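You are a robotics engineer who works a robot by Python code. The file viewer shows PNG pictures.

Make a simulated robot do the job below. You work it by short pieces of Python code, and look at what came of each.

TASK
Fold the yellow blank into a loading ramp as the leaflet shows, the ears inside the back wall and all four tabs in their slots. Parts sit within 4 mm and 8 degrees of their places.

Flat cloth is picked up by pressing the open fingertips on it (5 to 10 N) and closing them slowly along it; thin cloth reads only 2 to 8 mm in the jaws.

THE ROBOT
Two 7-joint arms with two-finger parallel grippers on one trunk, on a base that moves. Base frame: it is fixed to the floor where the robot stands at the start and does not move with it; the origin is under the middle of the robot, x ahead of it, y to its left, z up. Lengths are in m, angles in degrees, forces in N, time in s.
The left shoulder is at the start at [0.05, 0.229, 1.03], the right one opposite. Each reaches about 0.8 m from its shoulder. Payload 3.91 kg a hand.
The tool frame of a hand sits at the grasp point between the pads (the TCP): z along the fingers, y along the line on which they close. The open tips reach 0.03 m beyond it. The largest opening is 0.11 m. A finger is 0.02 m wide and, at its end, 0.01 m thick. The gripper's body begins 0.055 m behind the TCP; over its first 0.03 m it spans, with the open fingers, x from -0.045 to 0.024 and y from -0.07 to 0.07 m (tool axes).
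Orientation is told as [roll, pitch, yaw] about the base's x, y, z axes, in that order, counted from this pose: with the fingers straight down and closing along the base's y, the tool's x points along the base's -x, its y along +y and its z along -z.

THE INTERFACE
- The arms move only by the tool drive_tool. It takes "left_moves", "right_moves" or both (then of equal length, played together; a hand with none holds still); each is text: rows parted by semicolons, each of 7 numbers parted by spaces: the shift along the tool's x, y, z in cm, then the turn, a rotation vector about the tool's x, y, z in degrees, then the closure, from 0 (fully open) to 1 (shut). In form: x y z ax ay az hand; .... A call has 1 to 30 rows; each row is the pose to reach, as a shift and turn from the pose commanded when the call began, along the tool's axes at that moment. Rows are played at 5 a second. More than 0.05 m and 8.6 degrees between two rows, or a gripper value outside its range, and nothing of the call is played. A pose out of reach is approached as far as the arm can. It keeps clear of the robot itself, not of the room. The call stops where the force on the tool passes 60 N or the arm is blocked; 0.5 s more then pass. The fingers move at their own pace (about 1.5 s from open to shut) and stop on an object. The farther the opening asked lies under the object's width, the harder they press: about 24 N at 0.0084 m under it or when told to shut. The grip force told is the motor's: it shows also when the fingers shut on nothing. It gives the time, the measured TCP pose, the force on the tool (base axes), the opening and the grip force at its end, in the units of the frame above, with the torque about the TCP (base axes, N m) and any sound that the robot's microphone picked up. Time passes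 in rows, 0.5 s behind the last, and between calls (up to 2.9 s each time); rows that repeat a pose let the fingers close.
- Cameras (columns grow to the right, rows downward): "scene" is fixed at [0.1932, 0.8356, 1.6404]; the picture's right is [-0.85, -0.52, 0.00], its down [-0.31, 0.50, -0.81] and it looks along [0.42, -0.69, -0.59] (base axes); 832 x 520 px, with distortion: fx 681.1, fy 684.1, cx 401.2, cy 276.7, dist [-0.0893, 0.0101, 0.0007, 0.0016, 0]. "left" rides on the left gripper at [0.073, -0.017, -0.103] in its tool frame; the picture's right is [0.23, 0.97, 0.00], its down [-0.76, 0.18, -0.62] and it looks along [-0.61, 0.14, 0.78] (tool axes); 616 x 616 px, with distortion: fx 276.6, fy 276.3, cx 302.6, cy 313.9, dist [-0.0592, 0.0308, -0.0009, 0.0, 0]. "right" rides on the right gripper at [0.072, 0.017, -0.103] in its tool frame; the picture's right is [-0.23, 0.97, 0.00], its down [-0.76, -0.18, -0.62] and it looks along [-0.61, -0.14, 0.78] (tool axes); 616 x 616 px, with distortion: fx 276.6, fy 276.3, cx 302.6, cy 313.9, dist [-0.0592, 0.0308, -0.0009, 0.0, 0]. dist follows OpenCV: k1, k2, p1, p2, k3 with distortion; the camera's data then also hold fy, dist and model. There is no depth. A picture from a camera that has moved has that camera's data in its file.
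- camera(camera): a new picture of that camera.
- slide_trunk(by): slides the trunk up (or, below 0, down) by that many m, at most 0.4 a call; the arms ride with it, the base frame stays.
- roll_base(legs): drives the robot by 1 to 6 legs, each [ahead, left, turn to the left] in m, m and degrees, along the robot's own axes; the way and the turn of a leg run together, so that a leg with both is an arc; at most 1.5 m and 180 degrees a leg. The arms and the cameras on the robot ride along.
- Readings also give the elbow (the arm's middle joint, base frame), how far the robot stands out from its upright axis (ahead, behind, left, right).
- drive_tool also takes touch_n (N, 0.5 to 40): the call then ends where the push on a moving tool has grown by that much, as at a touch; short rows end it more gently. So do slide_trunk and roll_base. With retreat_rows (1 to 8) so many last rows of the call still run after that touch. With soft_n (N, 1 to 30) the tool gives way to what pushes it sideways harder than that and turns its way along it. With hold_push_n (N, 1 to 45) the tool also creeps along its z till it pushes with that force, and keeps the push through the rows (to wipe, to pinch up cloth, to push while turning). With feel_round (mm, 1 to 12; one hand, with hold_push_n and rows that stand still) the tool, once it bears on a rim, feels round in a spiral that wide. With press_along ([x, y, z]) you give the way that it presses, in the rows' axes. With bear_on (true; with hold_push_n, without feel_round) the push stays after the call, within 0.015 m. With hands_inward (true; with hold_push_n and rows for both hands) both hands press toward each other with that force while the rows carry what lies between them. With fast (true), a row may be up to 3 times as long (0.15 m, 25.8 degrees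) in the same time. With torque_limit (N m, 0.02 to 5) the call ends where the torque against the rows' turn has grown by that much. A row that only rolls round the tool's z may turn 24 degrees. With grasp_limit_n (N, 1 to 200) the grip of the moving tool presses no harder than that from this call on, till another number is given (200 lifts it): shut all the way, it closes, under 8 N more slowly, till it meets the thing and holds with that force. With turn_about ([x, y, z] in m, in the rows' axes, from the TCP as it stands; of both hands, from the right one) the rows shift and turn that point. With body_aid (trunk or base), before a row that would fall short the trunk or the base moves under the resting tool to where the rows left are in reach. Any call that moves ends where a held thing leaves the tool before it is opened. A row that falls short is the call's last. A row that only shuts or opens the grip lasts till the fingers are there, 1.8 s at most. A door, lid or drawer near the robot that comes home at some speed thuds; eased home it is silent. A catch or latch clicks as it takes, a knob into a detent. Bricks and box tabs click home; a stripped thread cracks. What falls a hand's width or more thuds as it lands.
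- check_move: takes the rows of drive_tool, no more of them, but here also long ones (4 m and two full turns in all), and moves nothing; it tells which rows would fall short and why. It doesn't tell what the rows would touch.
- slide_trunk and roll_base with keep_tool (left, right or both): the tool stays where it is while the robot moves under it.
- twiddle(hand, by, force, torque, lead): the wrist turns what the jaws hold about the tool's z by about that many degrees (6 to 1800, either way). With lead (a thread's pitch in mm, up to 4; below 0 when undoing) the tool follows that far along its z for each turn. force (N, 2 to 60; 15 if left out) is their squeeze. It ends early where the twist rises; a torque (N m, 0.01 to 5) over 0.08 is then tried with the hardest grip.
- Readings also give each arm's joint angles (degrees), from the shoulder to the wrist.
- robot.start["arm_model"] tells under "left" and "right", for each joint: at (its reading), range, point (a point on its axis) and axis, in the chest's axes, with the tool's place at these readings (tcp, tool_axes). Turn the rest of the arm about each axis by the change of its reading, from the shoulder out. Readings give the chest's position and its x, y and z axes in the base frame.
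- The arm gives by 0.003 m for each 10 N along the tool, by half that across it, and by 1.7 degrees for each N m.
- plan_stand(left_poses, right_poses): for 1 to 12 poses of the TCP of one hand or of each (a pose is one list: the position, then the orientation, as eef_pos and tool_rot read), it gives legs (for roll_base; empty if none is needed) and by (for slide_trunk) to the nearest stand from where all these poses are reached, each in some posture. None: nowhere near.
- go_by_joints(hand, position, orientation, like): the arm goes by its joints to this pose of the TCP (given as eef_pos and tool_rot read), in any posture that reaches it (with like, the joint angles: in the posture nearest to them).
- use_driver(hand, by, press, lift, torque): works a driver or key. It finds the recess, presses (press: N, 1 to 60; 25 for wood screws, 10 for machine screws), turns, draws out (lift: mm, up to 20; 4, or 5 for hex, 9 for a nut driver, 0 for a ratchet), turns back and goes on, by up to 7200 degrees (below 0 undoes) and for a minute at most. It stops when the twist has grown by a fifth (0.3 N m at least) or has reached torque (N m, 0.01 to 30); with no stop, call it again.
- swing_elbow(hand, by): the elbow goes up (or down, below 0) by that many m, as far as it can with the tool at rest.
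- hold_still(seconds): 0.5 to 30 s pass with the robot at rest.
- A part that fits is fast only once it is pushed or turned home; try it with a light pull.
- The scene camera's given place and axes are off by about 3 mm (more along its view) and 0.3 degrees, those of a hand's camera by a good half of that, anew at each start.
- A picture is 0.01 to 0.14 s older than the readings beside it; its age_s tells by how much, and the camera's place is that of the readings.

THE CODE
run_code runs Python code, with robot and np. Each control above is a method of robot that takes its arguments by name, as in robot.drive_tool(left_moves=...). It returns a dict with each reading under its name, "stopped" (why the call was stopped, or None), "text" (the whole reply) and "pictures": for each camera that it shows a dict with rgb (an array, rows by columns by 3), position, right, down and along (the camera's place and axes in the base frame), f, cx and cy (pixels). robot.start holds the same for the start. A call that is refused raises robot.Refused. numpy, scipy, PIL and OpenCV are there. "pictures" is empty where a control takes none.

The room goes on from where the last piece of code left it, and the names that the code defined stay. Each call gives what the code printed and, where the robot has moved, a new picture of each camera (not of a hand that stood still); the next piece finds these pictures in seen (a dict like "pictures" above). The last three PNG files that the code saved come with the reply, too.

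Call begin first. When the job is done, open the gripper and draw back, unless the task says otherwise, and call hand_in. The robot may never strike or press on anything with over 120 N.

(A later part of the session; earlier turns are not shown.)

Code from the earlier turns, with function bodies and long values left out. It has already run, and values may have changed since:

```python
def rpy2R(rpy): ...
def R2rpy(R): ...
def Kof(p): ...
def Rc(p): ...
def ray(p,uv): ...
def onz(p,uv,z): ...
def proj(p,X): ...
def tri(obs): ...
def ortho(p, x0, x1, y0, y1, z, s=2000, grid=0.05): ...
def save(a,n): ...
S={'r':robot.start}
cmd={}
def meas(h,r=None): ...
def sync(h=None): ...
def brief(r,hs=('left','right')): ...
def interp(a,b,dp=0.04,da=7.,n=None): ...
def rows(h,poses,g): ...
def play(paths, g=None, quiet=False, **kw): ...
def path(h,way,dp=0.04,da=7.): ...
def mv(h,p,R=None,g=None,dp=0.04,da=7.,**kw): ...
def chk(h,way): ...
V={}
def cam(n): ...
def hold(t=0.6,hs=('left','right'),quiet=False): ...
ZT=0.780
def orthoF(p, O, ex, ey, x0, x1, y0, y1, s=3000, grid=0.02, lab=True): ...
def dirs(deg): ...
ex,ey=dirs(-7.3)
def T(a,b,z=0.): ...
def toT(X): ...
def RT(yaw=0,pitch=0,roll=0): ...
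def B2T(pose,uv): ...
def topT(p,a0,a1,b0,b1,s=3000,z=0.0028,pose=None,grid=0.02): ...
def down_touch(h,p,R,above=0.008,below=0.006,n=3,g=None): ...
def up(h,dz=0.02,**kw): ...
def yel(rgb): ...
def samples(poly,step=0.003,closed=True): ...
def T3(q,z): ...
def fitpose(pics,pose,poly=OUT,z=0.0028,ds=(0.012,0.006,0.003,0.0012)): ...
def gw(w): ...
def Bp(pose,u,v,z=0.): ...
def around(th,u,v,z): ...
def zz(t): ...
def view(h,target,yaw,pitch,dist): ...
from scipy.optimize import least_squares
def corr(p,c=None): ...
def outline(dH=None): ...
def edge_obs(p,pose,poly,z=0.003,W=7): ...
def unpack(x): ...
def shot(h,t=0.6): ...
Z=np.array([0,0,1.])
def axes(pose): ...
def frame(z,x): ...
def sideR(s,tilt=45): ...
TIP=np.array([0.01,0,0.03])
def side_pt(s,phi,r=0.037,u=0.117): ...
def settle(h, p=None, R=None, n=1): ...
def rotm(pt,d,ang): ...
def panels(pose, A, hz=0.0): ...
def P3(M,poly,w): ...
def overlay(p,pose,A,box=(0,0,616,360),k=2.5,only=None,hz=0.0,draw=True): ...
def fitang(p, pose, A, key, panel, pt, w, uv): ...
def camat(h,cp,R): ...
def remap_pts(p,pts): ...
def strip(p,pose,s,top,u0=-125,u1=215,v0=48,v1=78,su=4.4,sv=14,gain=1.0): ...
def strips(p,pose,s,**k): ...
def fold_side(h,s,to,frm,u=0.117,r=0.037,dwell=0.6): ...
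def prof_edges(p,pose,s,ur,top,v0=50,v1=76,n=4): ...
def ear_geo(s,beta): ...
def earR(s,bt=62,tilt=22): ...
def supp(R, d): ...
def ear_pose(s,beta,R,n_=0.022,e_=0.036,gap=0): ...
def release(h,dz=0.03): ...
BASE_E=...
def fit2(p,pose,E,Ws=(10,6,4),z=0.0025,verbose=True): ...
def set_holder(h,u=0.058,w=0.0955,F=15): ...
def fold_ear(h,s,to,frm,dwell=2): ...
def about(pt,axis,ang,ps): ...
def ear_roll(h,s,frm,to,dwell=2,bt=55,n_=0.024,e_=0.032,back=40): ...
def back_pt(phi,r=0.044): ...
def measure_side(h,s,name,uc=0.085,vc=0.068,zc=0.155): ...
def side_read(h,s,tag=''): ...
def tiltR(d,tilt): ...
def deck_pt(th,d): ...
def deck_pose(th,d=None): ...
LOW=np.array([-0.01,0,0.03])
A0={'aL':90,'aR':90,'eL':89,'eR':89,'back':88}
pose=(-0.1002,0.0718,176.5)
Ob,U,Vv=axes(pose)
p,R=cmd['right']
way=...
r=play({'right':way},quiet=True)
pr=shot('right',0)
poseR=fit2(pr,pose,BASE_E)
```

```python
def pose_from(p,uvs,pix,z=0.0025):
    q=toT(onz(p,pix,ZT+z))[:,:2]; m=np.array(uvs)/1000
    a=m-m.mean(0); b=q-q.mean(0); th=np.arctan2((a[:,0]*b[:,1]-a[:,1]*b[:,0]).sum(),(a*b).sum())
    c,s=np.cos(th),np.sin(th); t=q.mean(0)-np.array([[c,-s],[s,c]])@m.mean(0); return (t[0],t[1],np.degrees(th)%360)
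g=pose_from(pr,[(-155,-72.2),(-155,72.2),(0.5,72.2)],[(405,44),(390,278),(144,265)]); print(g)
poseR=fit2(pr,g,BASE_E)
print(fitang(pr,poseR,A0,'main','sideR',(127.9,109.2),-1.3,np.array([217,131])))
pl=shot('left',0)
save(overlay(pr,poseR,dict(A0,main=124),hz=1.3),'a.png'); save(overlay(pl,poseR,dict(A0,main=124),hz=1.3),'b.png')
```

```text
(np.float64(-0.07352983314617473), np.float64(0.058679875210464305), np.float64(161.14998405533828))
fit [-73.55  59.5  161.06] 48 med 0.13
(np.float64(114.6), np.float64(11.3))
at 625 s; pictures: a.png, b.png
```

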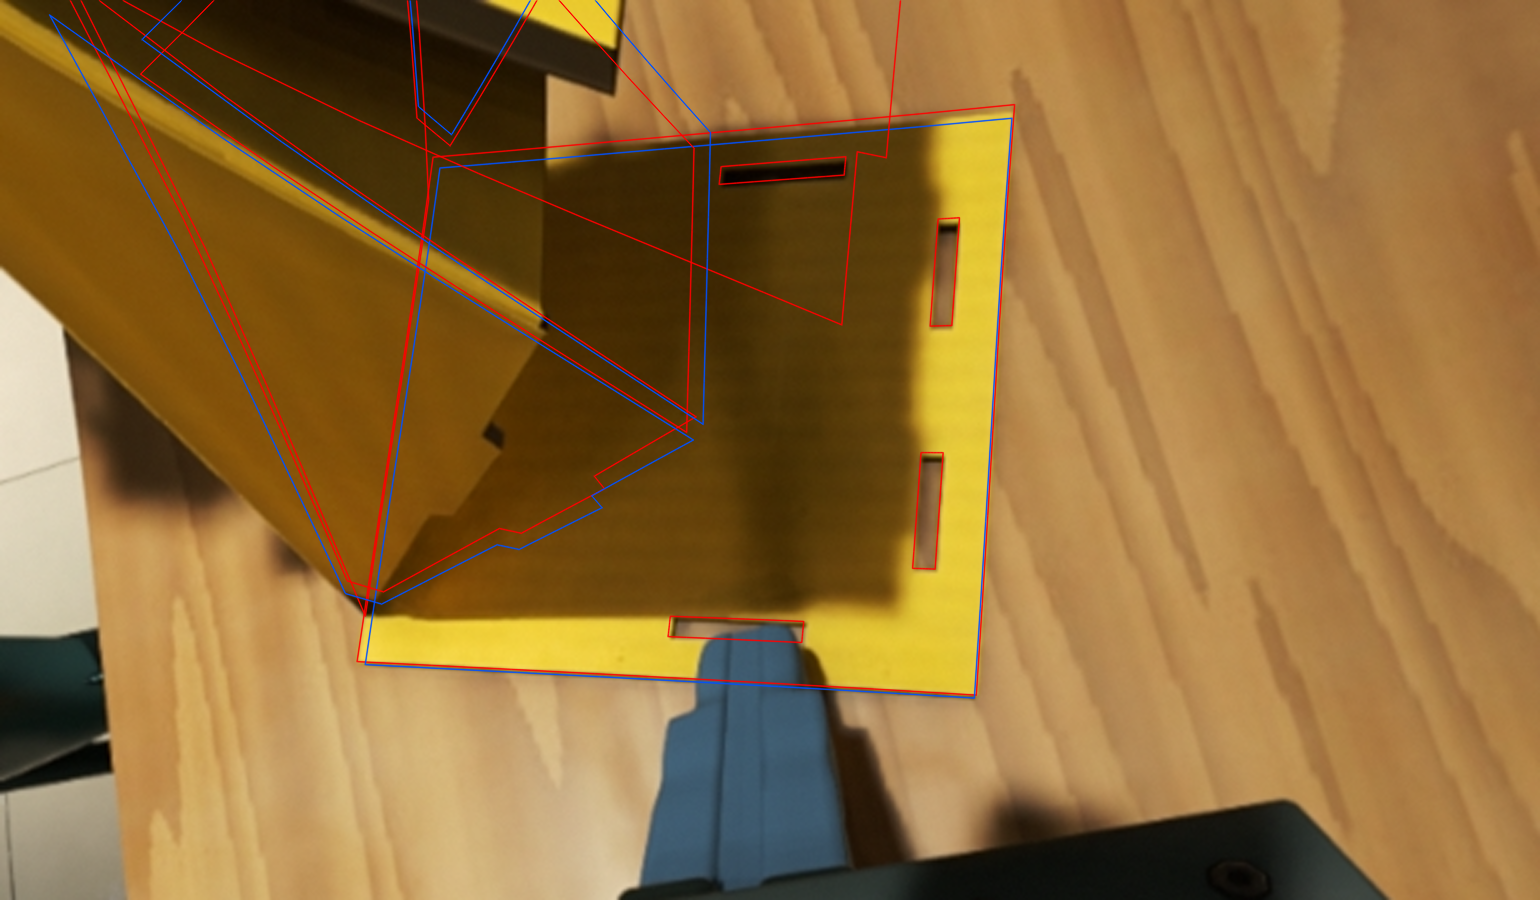

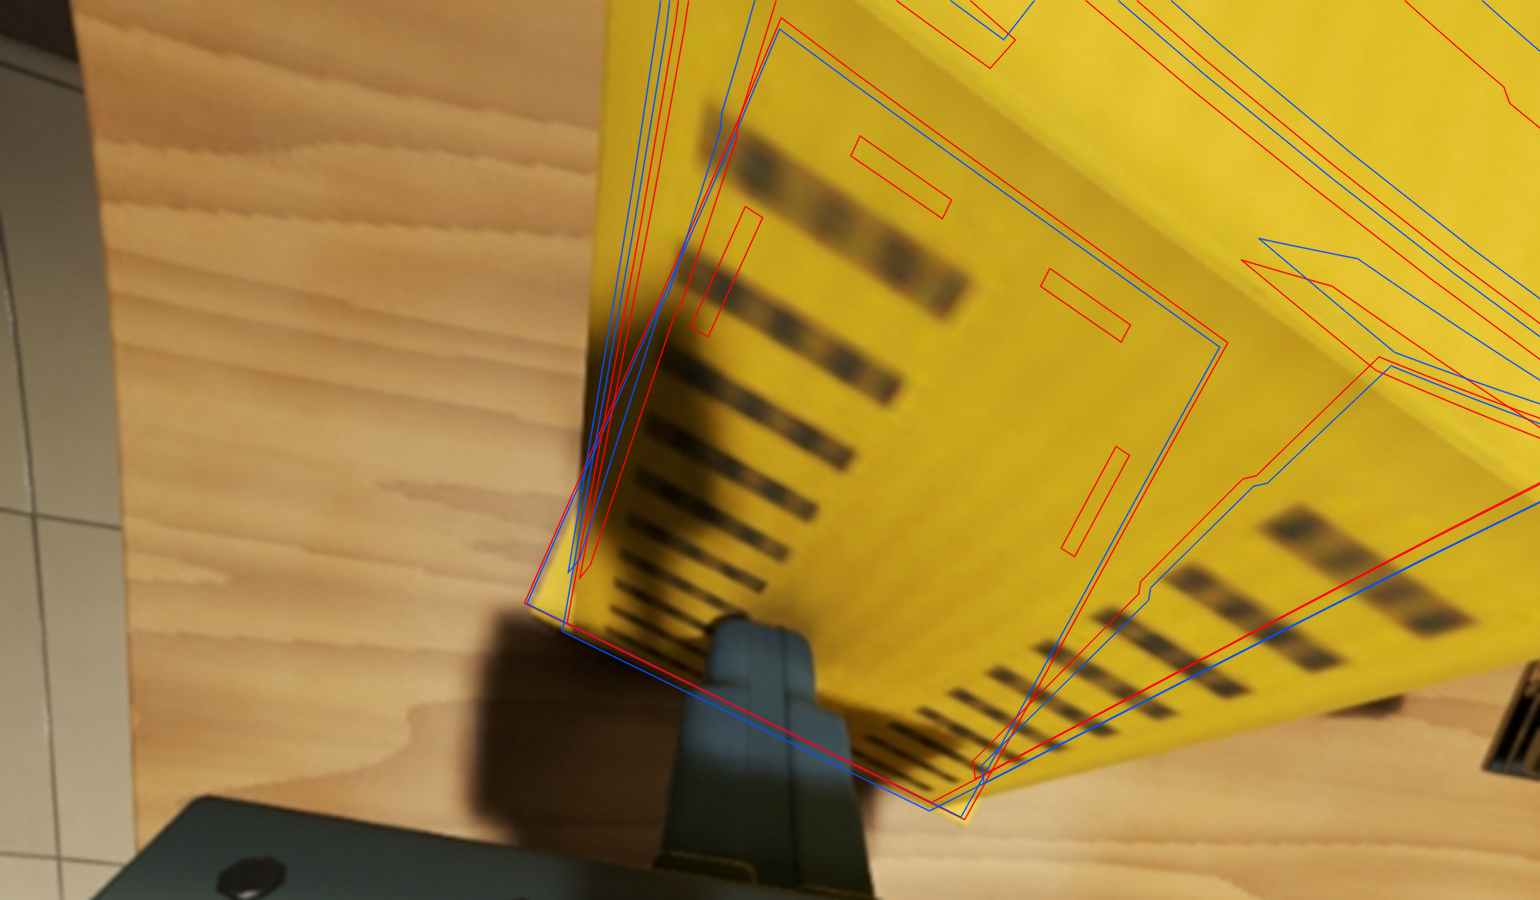

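```python
pose=poseR; Ob,U,Vv=axes(pose); print(toT(Ob))
sync(); p,R=cmd['left']
mv('left',p+U*0.045+Z*0.005,R,dp=0.005,quiet=True)
mv('left',cmd['left'][0]+U*0.03-Vv*0.05+Z*0.04,R,quiet=True)
mv('right',cmd['right'][0]+Z*0.05+Vv*0.03,None,quiet=True)
Rv=frame(-Z,-Vv); cp=Ob-U*0.185+Vv*0.063+Z*0.165
chk('right',[(camat('right',cp,Rv),Rv)])
mv('right',camat('right',cp+Z*0.03+Vv*0.04,Rv),Rv,quiet=True); mv('right',camat('right',cp,Rv),Rv,quiet=True)
pr=shot('right'); V['c1']=pr; poseR=fit2(pr,pose,BASE_E)
save(overlay(pr,poseR,dict(A0,main=108),hz=1.3,draw=False,box=(0,0,616,330)),'a.png')
```

```text
[-0.0736  0.0595  0.0015]
every row is in reach
fit [-70.86  59.65 160.41] 32 med 0.04
at 633 s; pictures: scene, right, left, a.png
```

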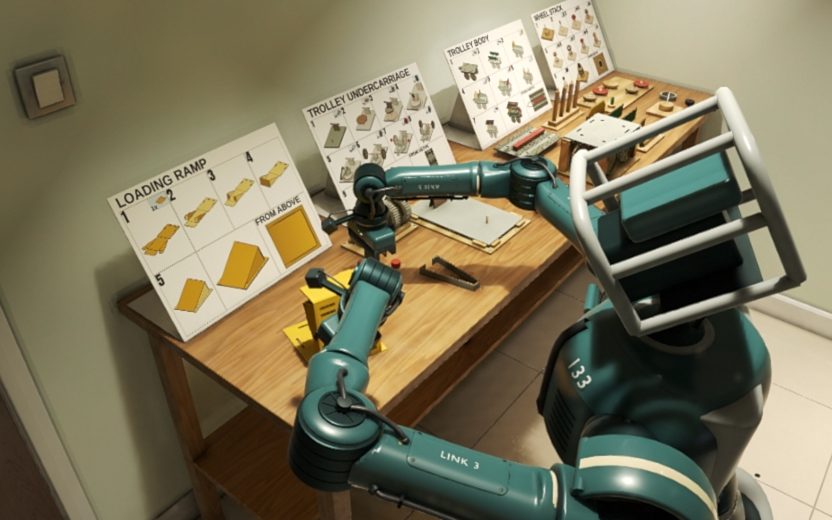

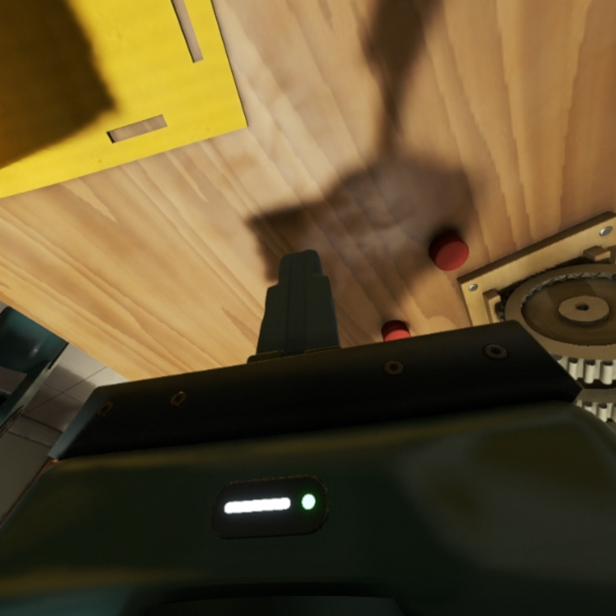

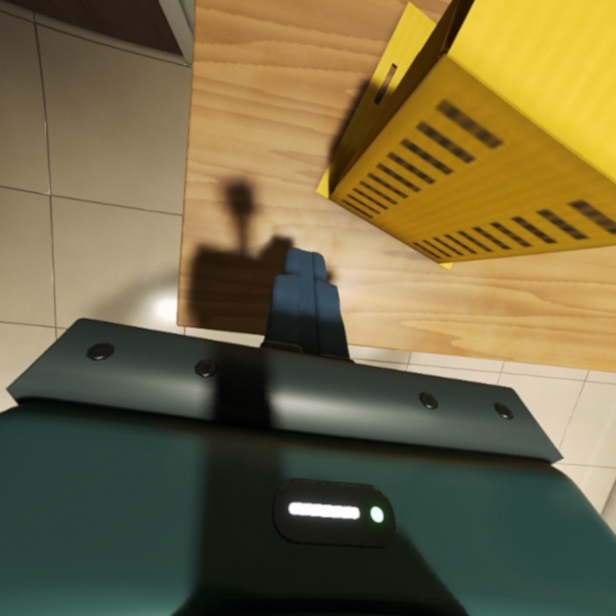

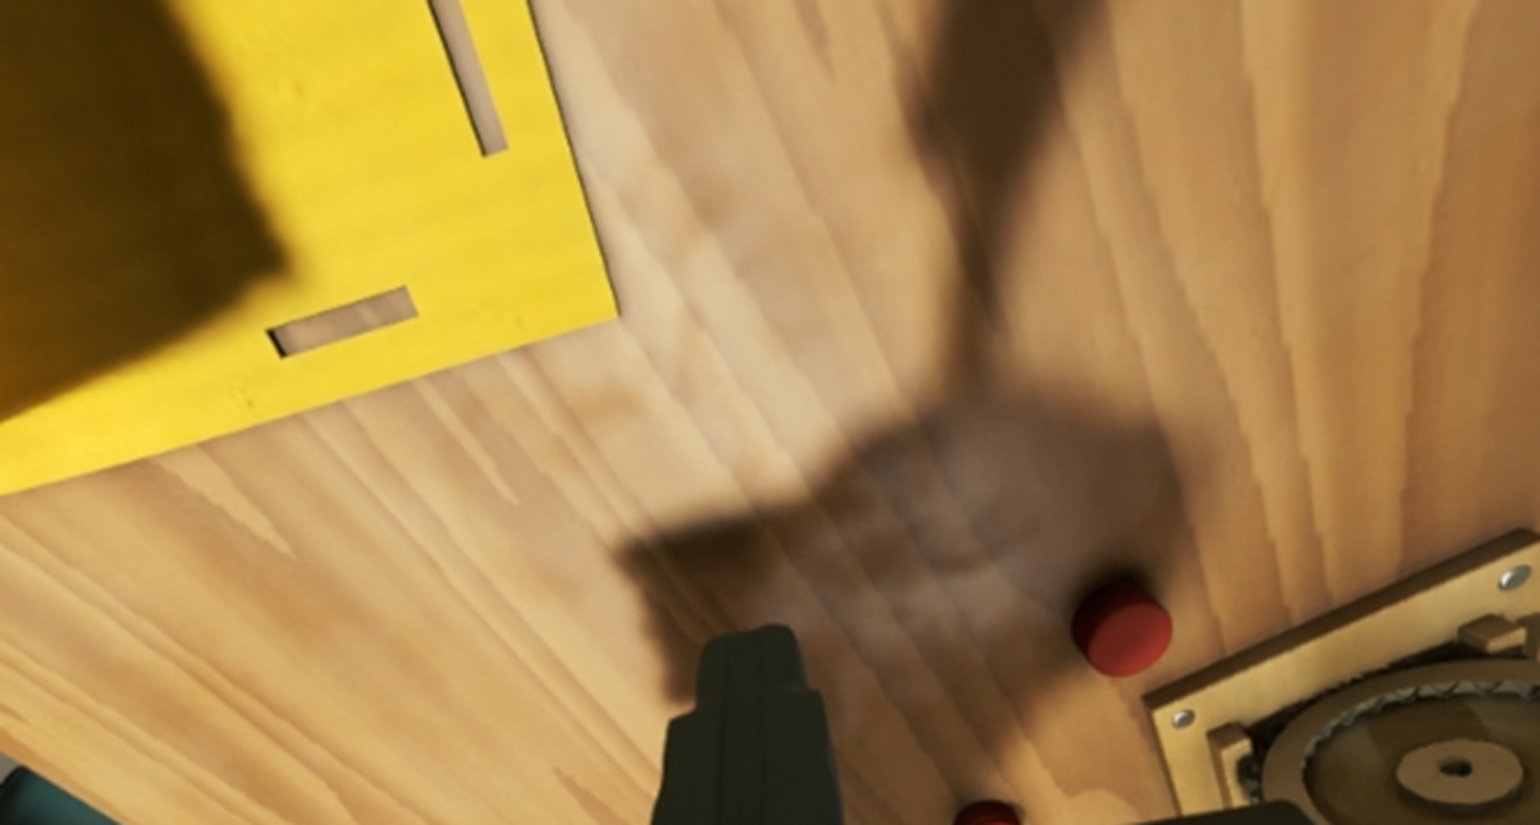

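```python
pose=(-0.0720,0.0596,160.7); Ob,U,Vv=axes(pose)
cp=Ob-U*0.10+Vv*0.066+Z*0.235
mv('right',cmd['right'][0]+Z*0.09,None,quiet=True)
mv('right',camat('right',cp,Rv),Rv,quiet=True)
pr=shot('right'); V['c2']=pr; poseR=fit2(pr,pose,BASE_E)
save(np.vstack([overlay(pr,poseR,dict(A0,main=106),hz=1.3,draw=d,box=(100,30,420,180),k=4.5) for d in (False,True)]),'a.png')
```

```text
fit [-71.02  57.43 160.47] 28 med 0.04
at 635 s; pictures: scene, right, a.png
```

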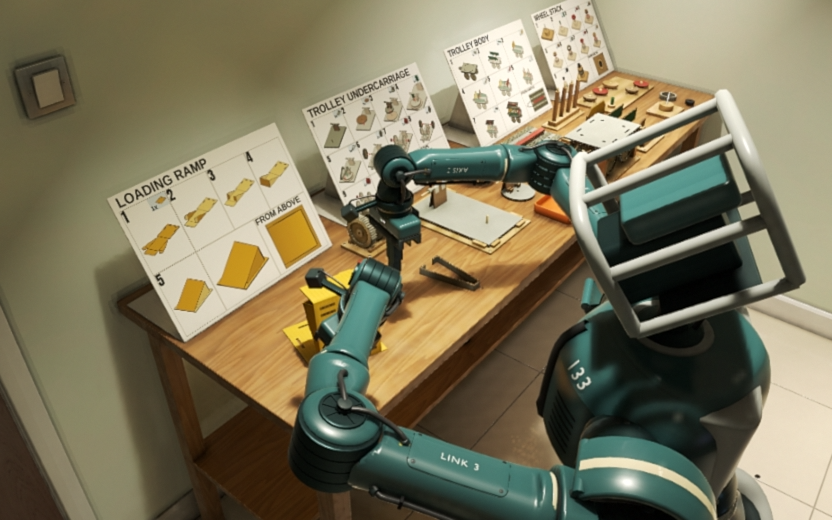

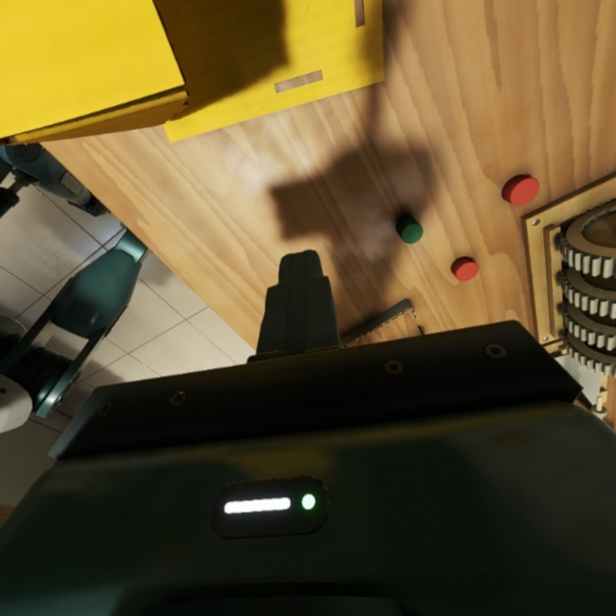

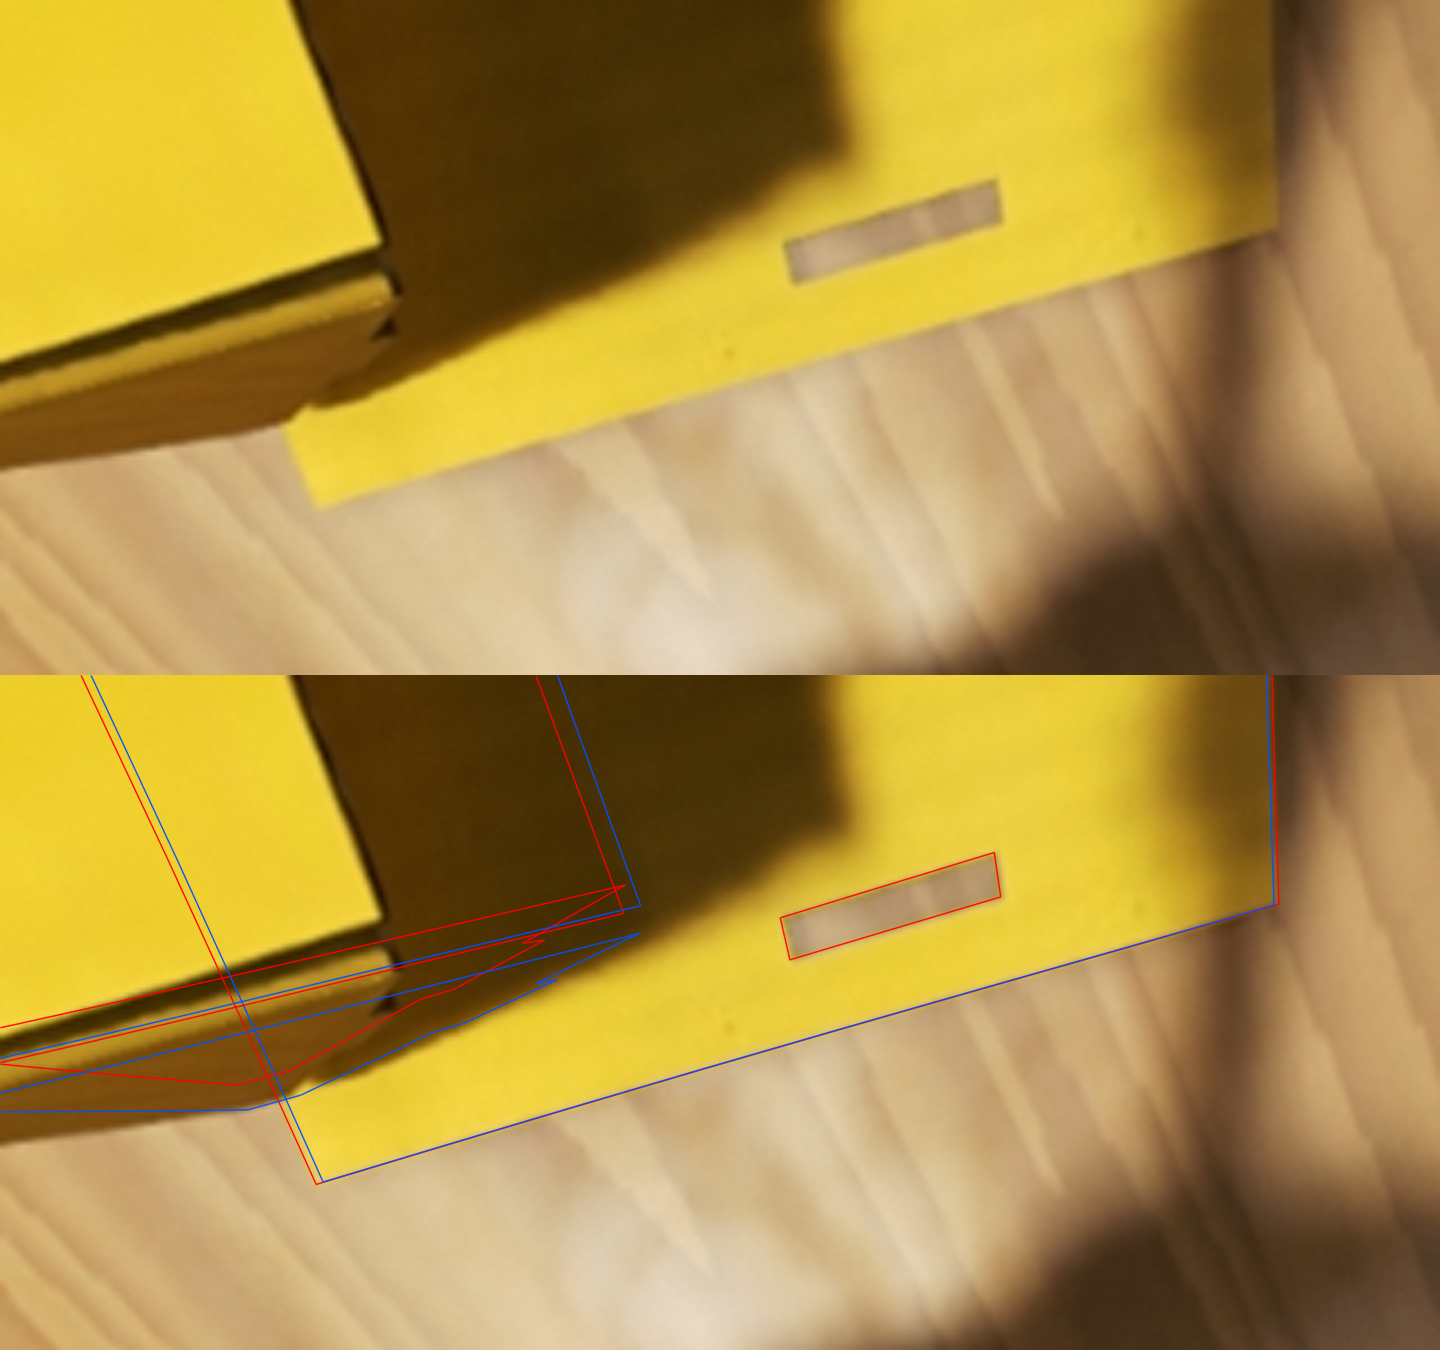

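```python
def onplane(p,uv,pt,n):
    d=ray(p,uv); o=np.array(p['position']); return o+d*((pt-o)@n)/(d@n)
O_,U_,V_=axes(poseR); d=(pr['position']-O_)*1000; print('cam',d@U_,d@V_,d[2])
for th in (93,95,97):
    Pn=panels(poseR,dict(A0,main=th),hz=1.3)
    print(th,(proj(pr,P3(Pn['back'][0],[(206.5,60)],-1.3))[0]+.5-[100,30])*4.5,(proj(pr,P3(Pn['sideR'][0],[(127.9,109.2),(103.3,103.3)],-1.3))+.5-[100,30])*4.5)
save(np.vstack([overlay(pr,poseR,dict(A0,main=95),hz=1.3,draw=d,box=(0,60,220,160),k=7,only=['side','back','deck']) for d in (False,True)]),'a.png')
```

```text
cam -101.41384231514158 69.60277389785371 235.98228343397875
93 [159.2391 302.4302] [[252.8006 357.5741]
 [297.1618 372.0574]]
95 [263.7201 275.3287] [[317.2353 339.8582]
 [339.7384 360.2039]]
97 [364.7203 249.3935] [[380.1701 322.7461]
 [381.5133 348.6916]]
at 635 s; pictures: a.png
```

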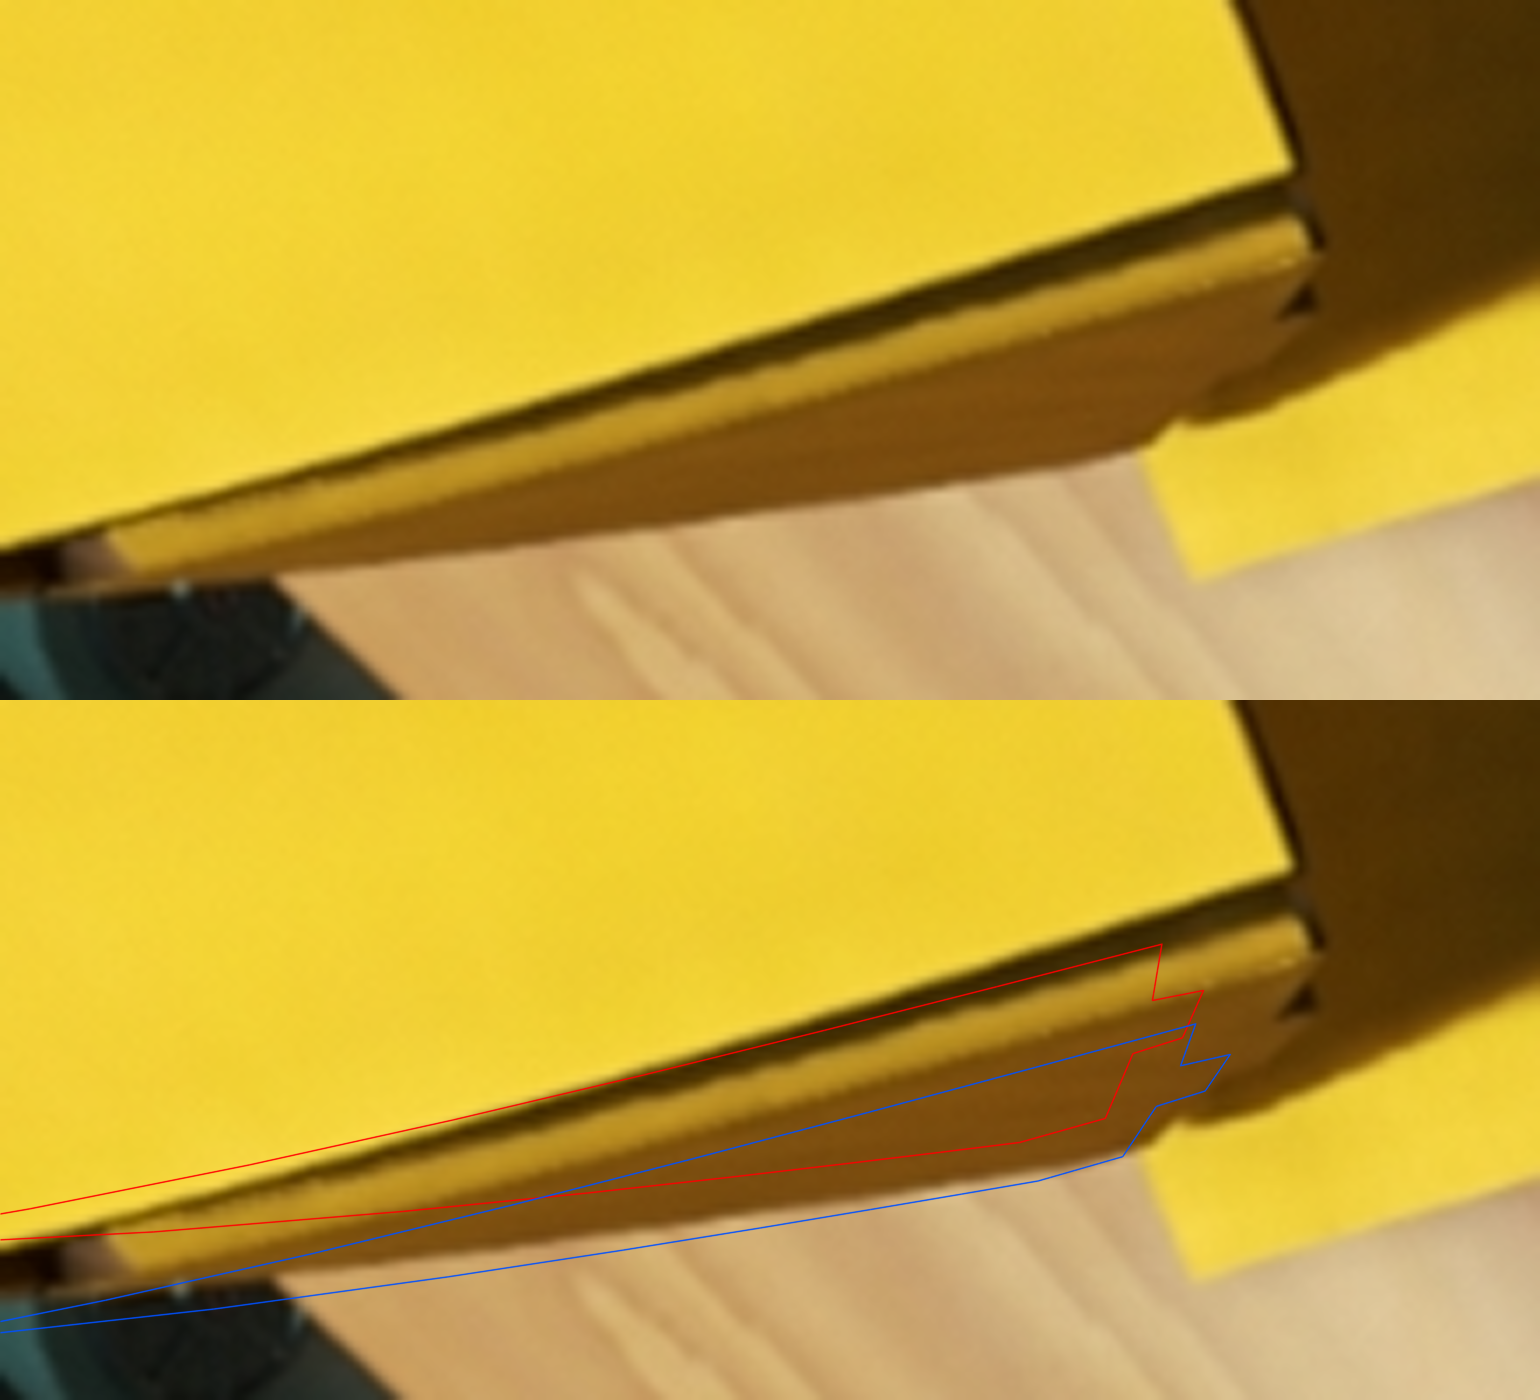

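```python
def deck_pt_fit(p,pose,th,u,r,uv,s=1):
    # point at deck coords (u, v, height r): solve v and a small angle change for the pixel
    def X(x):
        D=panels(pose,{'main':th+x[1]},hz=1.3)['deck'][0]; return (D@np.array([u,s*x[0],r,1]))[:3]
    o=least_squares(lambda x: proj(p,X(x))[0]-uv,[60,0]); return o.x.round(2)
f=lambda x,y: np.array([x/7-.5,y/7+60-.5])
print('foot',deck_pt_fit(pr,poseR,97,146.4,3.3,f(130,572)),'apex',deck_pt_fit(pr,poseR,97,127.9,49.2,f(1312,258)),'back corner',deck_pt_fit(pr,poseR,97,154.3,55.5,f(1296,166)),'back edge near hinge',deck_pt_fit(pr,poseR,97,152.6,8,f(5,550)))
```

```text
foot [61.    0.52] apex [60.31  0.64] back corner [59.89  0.37] back edge near hinge [60.22 -0.9 ]
at 635 s; pictures: none, as the robot has not moved
```

```python
def release(h,dz=0.025):
    sync(h); p,R=cmd[h]
    play({h:[(p+Z*z,R) for z in (0.003,0.006,0.010,0.015,0.02,dz)]},quiet=True); hold(0.5,quiet=True); sync(h)
    print('released by',round(cmd[h][0][2]-p[2],4))
def press_low(h,pt,R,F):
    mv(h,pt+Z*0.05+Vv*0.02-R@LOW,R,quiet=True); mv(h,pt+Z*0.01-R@LOW,R,dp=0.02,quiet=True); settle(h)
    r=mv(h,pt-Z*0.006-R@LOW,R,dp=0.001,touch_n=3,quiet=True)
    r=play({h:[cmd[h]]*8},hold_push_n=F,bear_on=True,press_along=[float(x) for x in R.T@(-Z)])
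    d=meas(h)[0]+meas(h)[1]@LOW-Ob; print('holder uvz',np.round([d@U,d@Vv,d[2]],4))
mv('left',cmd['left'][0]+U*0.06,None,quiet=True)
RsR=sideR(1)
mv('right',Ob-U*0.125+Vv*0.10+Z*0.12-RsR@LOW,RsR,quiet=True)
press_low('right',Ob-U*0.125+Vv*0.035,RsR,9)
p0,R=cmd['right']
r=play({'right':path('right',[(p0-0.047*ex+0.008*ey,R)],dp=0.002)},hold_push_n=9,press_along=[float(x) for x in R.T@(-Z)])
release('right')
mv('right',cmd['right'][0]+Vv*0.06+Z*0.01,None,quiet=True)
pr=shot('right'); poseR=fit2(pr,(pose[0]-0.044,pose[1]+0.007,pose[2]),BASE_E,Ws=(16,10,6,4))
save(overlay(pr,poseR,dict(A0,main=97),hz=1.3),'a.png')
```

```text
t 646.0 stopped: None
  right [0.834, 0.0049, 0.8114] [0.1, 46.0, -116.6] F [0.3, -0.6, 9.2] T [0.13, -0.04, 0.02] w 0.0002 gf 18.9
  >> right joints allow a turn about the tool's z of: [240.0, -130.0]
holder uvz [-0.1244  0.0331  0.0019]
t 651.3 stopped: None
  right [0.7889, 0.0184, 0.8106] [0.1, 46.0, -116.6] F [-0.3, -1.1, 8.9] T [0.15, -0.09, 0.01] w 0.0002 gf 18.5
  >> right joints allow a turn about the tool's z of: [230.0, -140.0]
released by 0.0189
fit [-113.1    75.6   160.62] 20 med 0.1
at 655 s; pictures: scene, right, left, a.png
```

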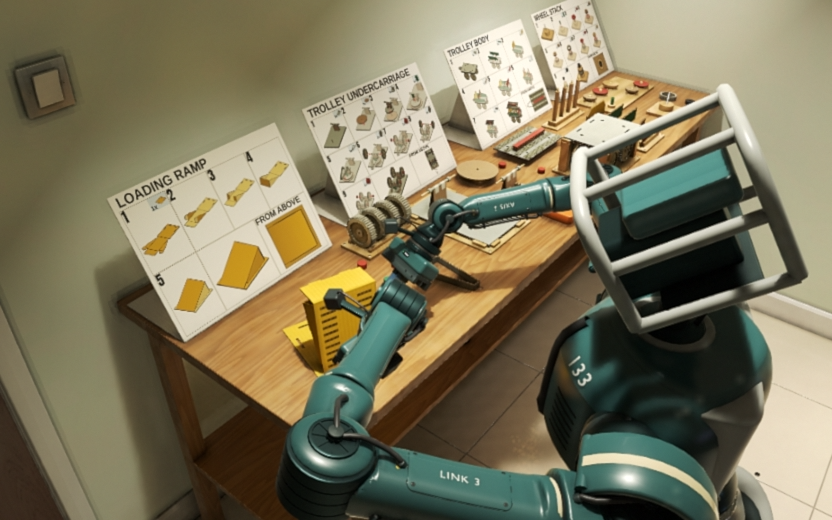

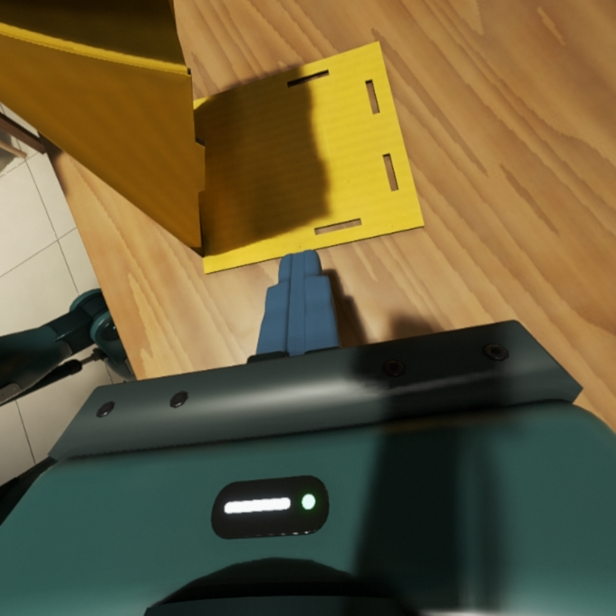

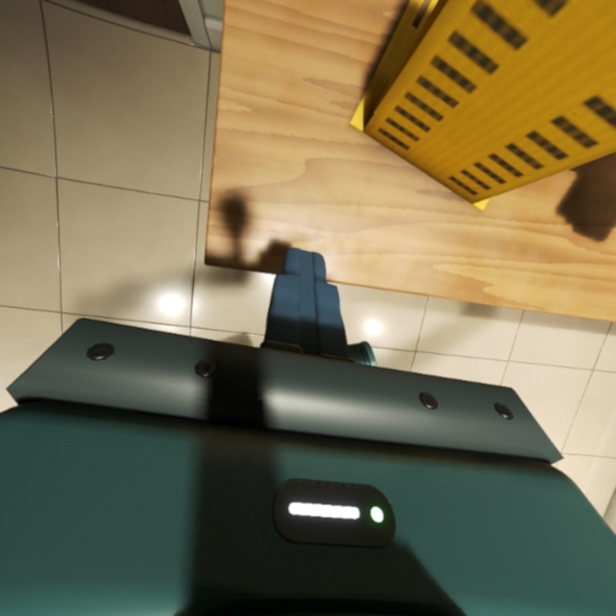

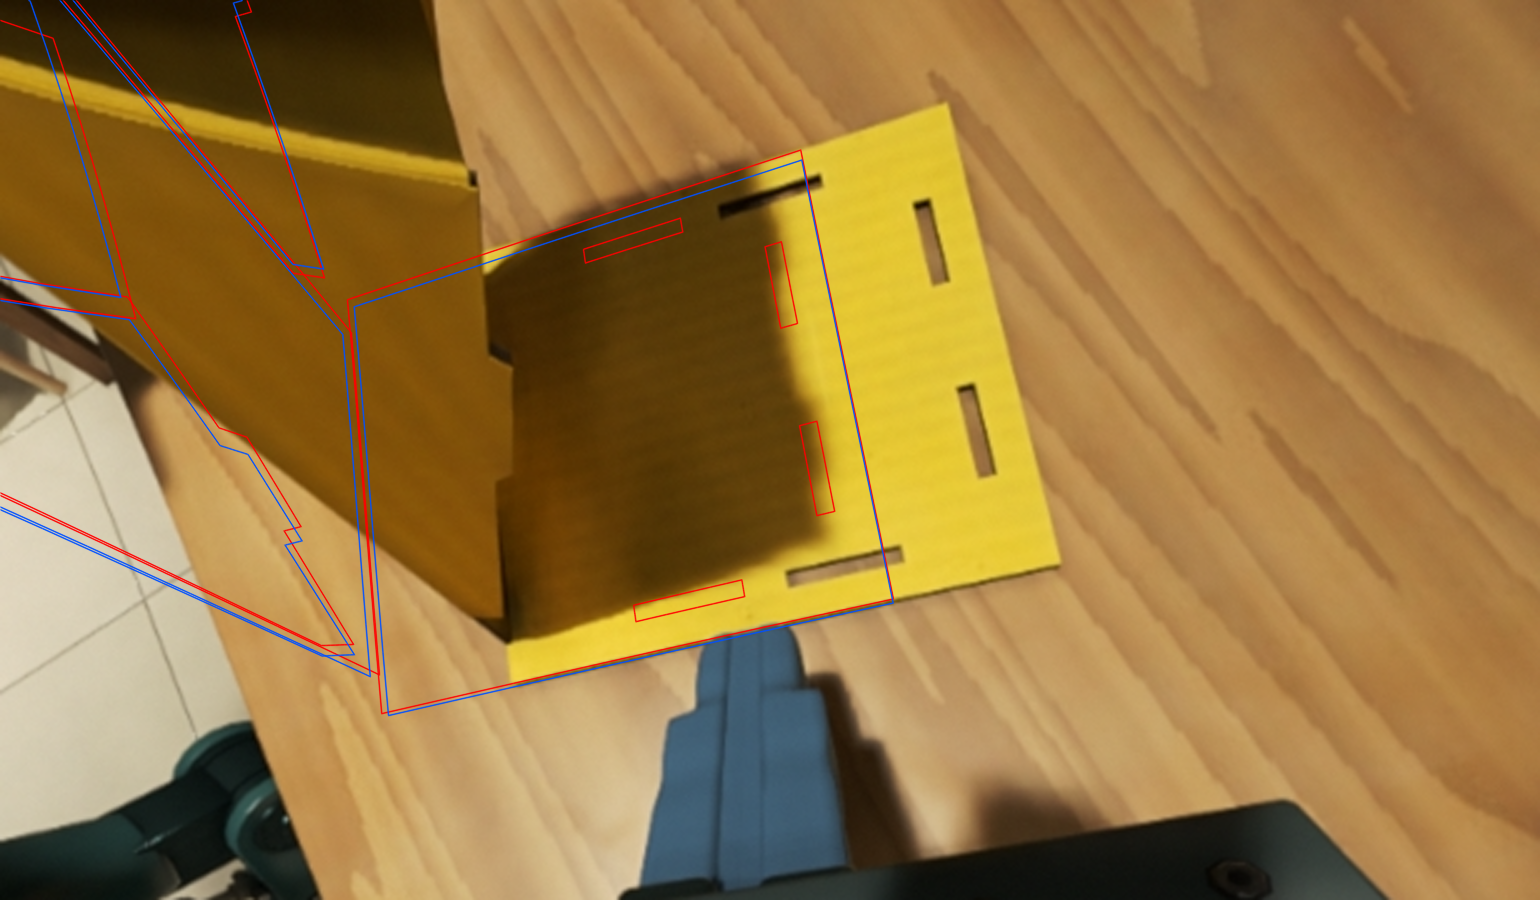

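```python
poseR=fit2(pr,pose,BASE_E); pose=poseR; Ob,U,Vv=axes(pose)
mv('right',cmd['right'][0]+Z*0.13+Vv*0.05,None,quiet=True)
mv('left',T(-0.27,0.27,0.2),None,quiet=True)
c,s_=np.cos(np.radians(20.6)),np.sin(np.radians(20.6))
r=robot.roll_base(legs=[[0.09*c,-0.09*s_,0],[0,0,-10]]); S['r']=r; sync(); brief(r); print(r['robot x, y, heading'],toT(np.array(r['chest position'])))
RsR=sideR(1)
mv('right',Ob-U*0.143+Vv*0.13+Z*0.10-RsR@LOW,RsR,quiet=True)
mv('right',Ob-U*0.143+Vv*0.10+Z*0.03-RsR@LOW,RsR,quiet=True)
pr=shot('right'); poseR=fit2(pr,pose,BASE_E)
save(overlay(pr,poseR,dict(A0,main=97),hz=1.3),'a.png')
```

```text
fit [-71.7   60.92 160.73] 58 med 0.16
t 659.4 stopped: None
  left [0.6903, 0.26, 0.9801] [0.2, 26.9, 159.4] F [-0.3, -0.2, 0.0] T [0.01, 0.02, 0.02] w 0.0 gf 16.8
  right [0.7828, -0.1768, 0.9687] [-0.4, 45.3, -126.6] F [0.0, -0.3, 0.0] T [-0.01, 0.0, 0.0] w 0.0002 gf 18.9
[0.2993, 0.1317, 3.8] [-0.5144  0.0305  0.2504]
fit [-71.77  60.84 160.58] 62 med 0.12
at 662 s; pictures: scene, right, left, a.png
```

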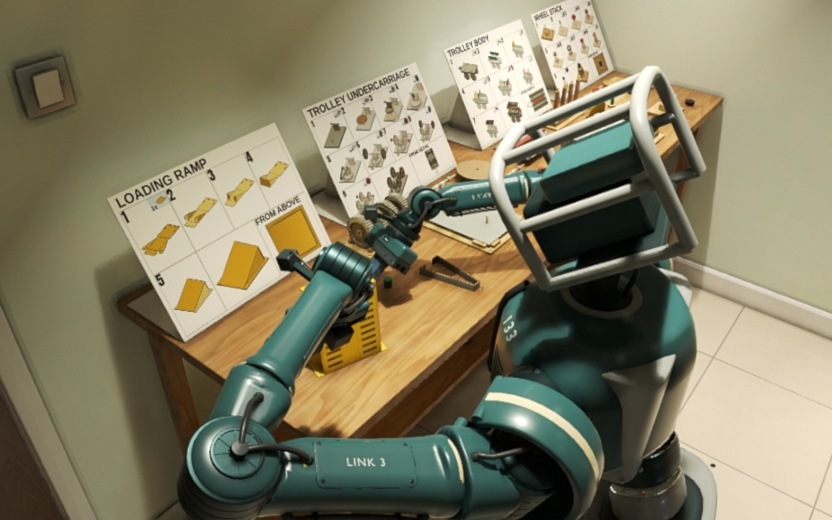

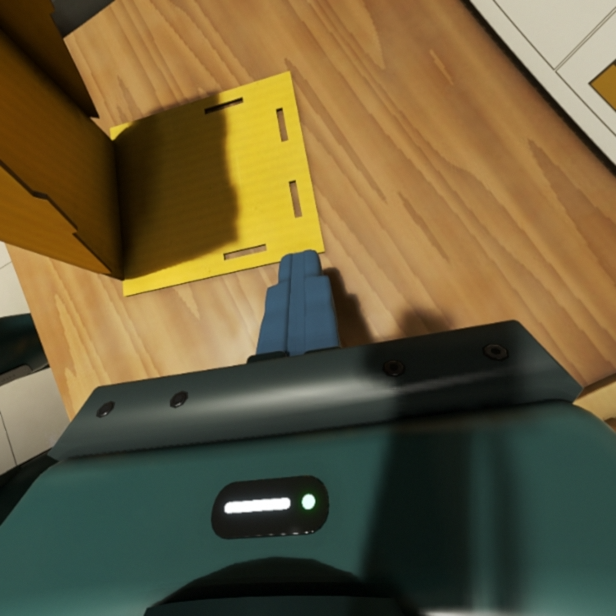

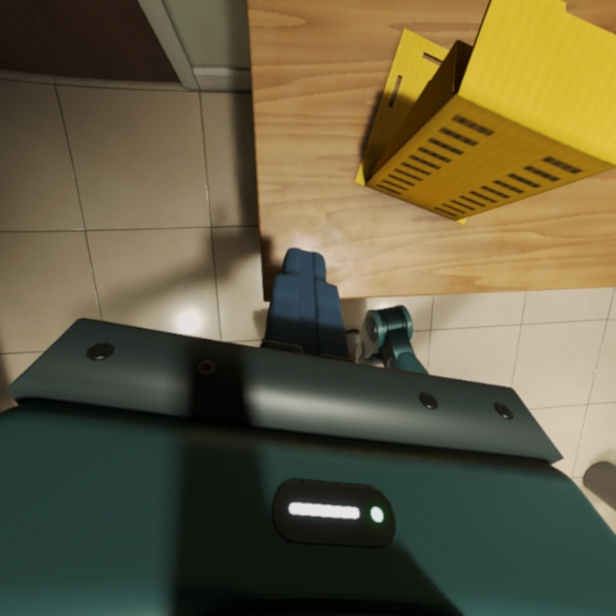

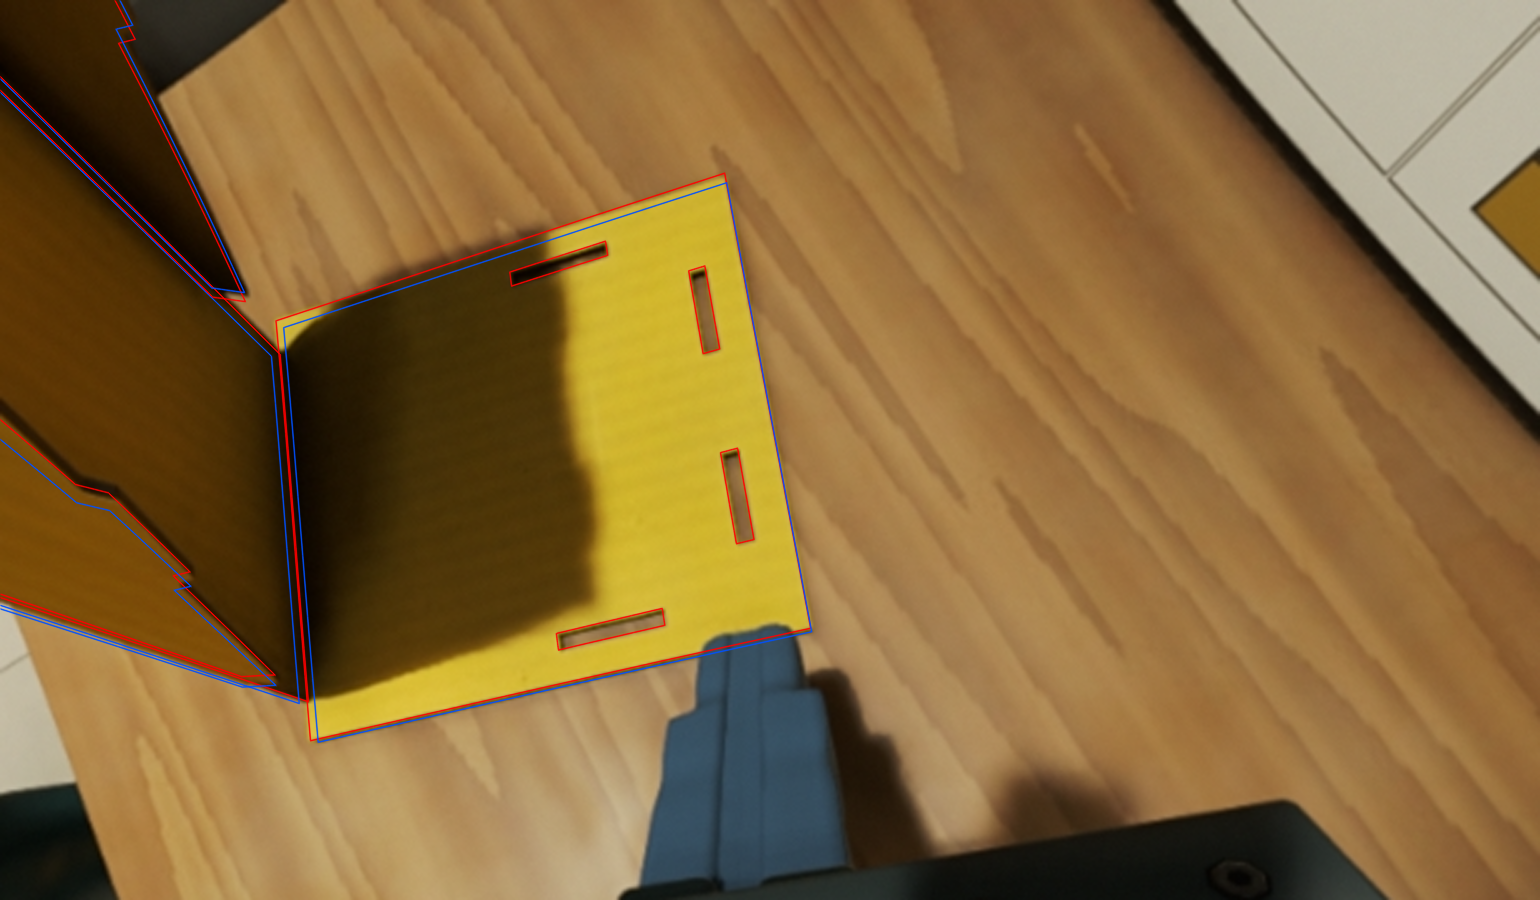

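```python
pose=poseR; Ob,U,Vv=axes(pose); RsR=sideR(1)
press_low('right',Ob-U*0.151+Vv*0.066,RsR,10)
def deck_pt(th,d,v=0.035):
    f=np.radians(th); return Ob+U*0.0005+Vv*v+Z*0.0013+d*(np.cos(f)*U+np.sin(f)*Z)+0.0026*(np.sin(f)*U-np.cos(f)*Z)
def deck_pose(th,d=0.058):
    R=tiltR(-U,np.interp(th,[100,158],[45,74])); return deck_pt(th,d)-R@TIP,R
p,R=deck_pose(90)
chk('left',[(p+U*0.06+Z*0.06,R),(p+U*0.02,R)]+[deck_pose(t) for t in (90,120,140,159)])
mv('left',p+U*0.07+Z*0.07-Vv*0.03,R,quiet=True); mv('left',p+U*0.015,R,quiet=True); settle('left')
r=play({'left':[deck_pose(t) for t in np.linspace(90,132,21)]},touch_n=6); hold(0.6)
pr=shot('right',0); poseR=fit2(pr,pose,BASE_E)
save(overlay(pr,poseR,dict(A0,main=132),hz=1.3),'a.png')
```

```text
t 670.7 stopped: None
  right [0.8433, -0.0358, 0.8092] [-0.2, 45.7, -116.8] F [-1.7, -0.9, 10.0] T [0.1, 0.0, 0.04] w 0.0002 gf 19.0
  >> right joints allow a turn about the tool's z of: [240.0, -140.0]
holder uvz [-0.1512  0.0664 -0.0004]
every row is in reach
t 679.0 stopped: None
  left [0.7405, 0.0663, 0.8508] [0.0, 29.0, 153.4] F [-1.0, 0.5, 0.5] T [0.01, 0.0, 0.01] w 0.0 gf 16.1
  >> left joints allow a turn about the tool's z of: [250.0, -140.0]
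t 679.6 stopped: None
  left [0.7405, 0.0665, 0.8509] [0.0, 29.1, 153.4] F [-0.2, 1.3, 0.3] T [0.02, 0.0, 0.01] w 0.0 gf 17.2
  right [0.8443, -0.0355, 0.8118] [0.1, 45.8, -116.7] F [-0.4, 0.2, 10.9] T [0.15, -0.05, 0.01] w 0.0002 gf 19.0
fit [-70.85  62.82 159.83] 20 med 0.11
at 680 s; pictures: scene, right, left, a.png
```

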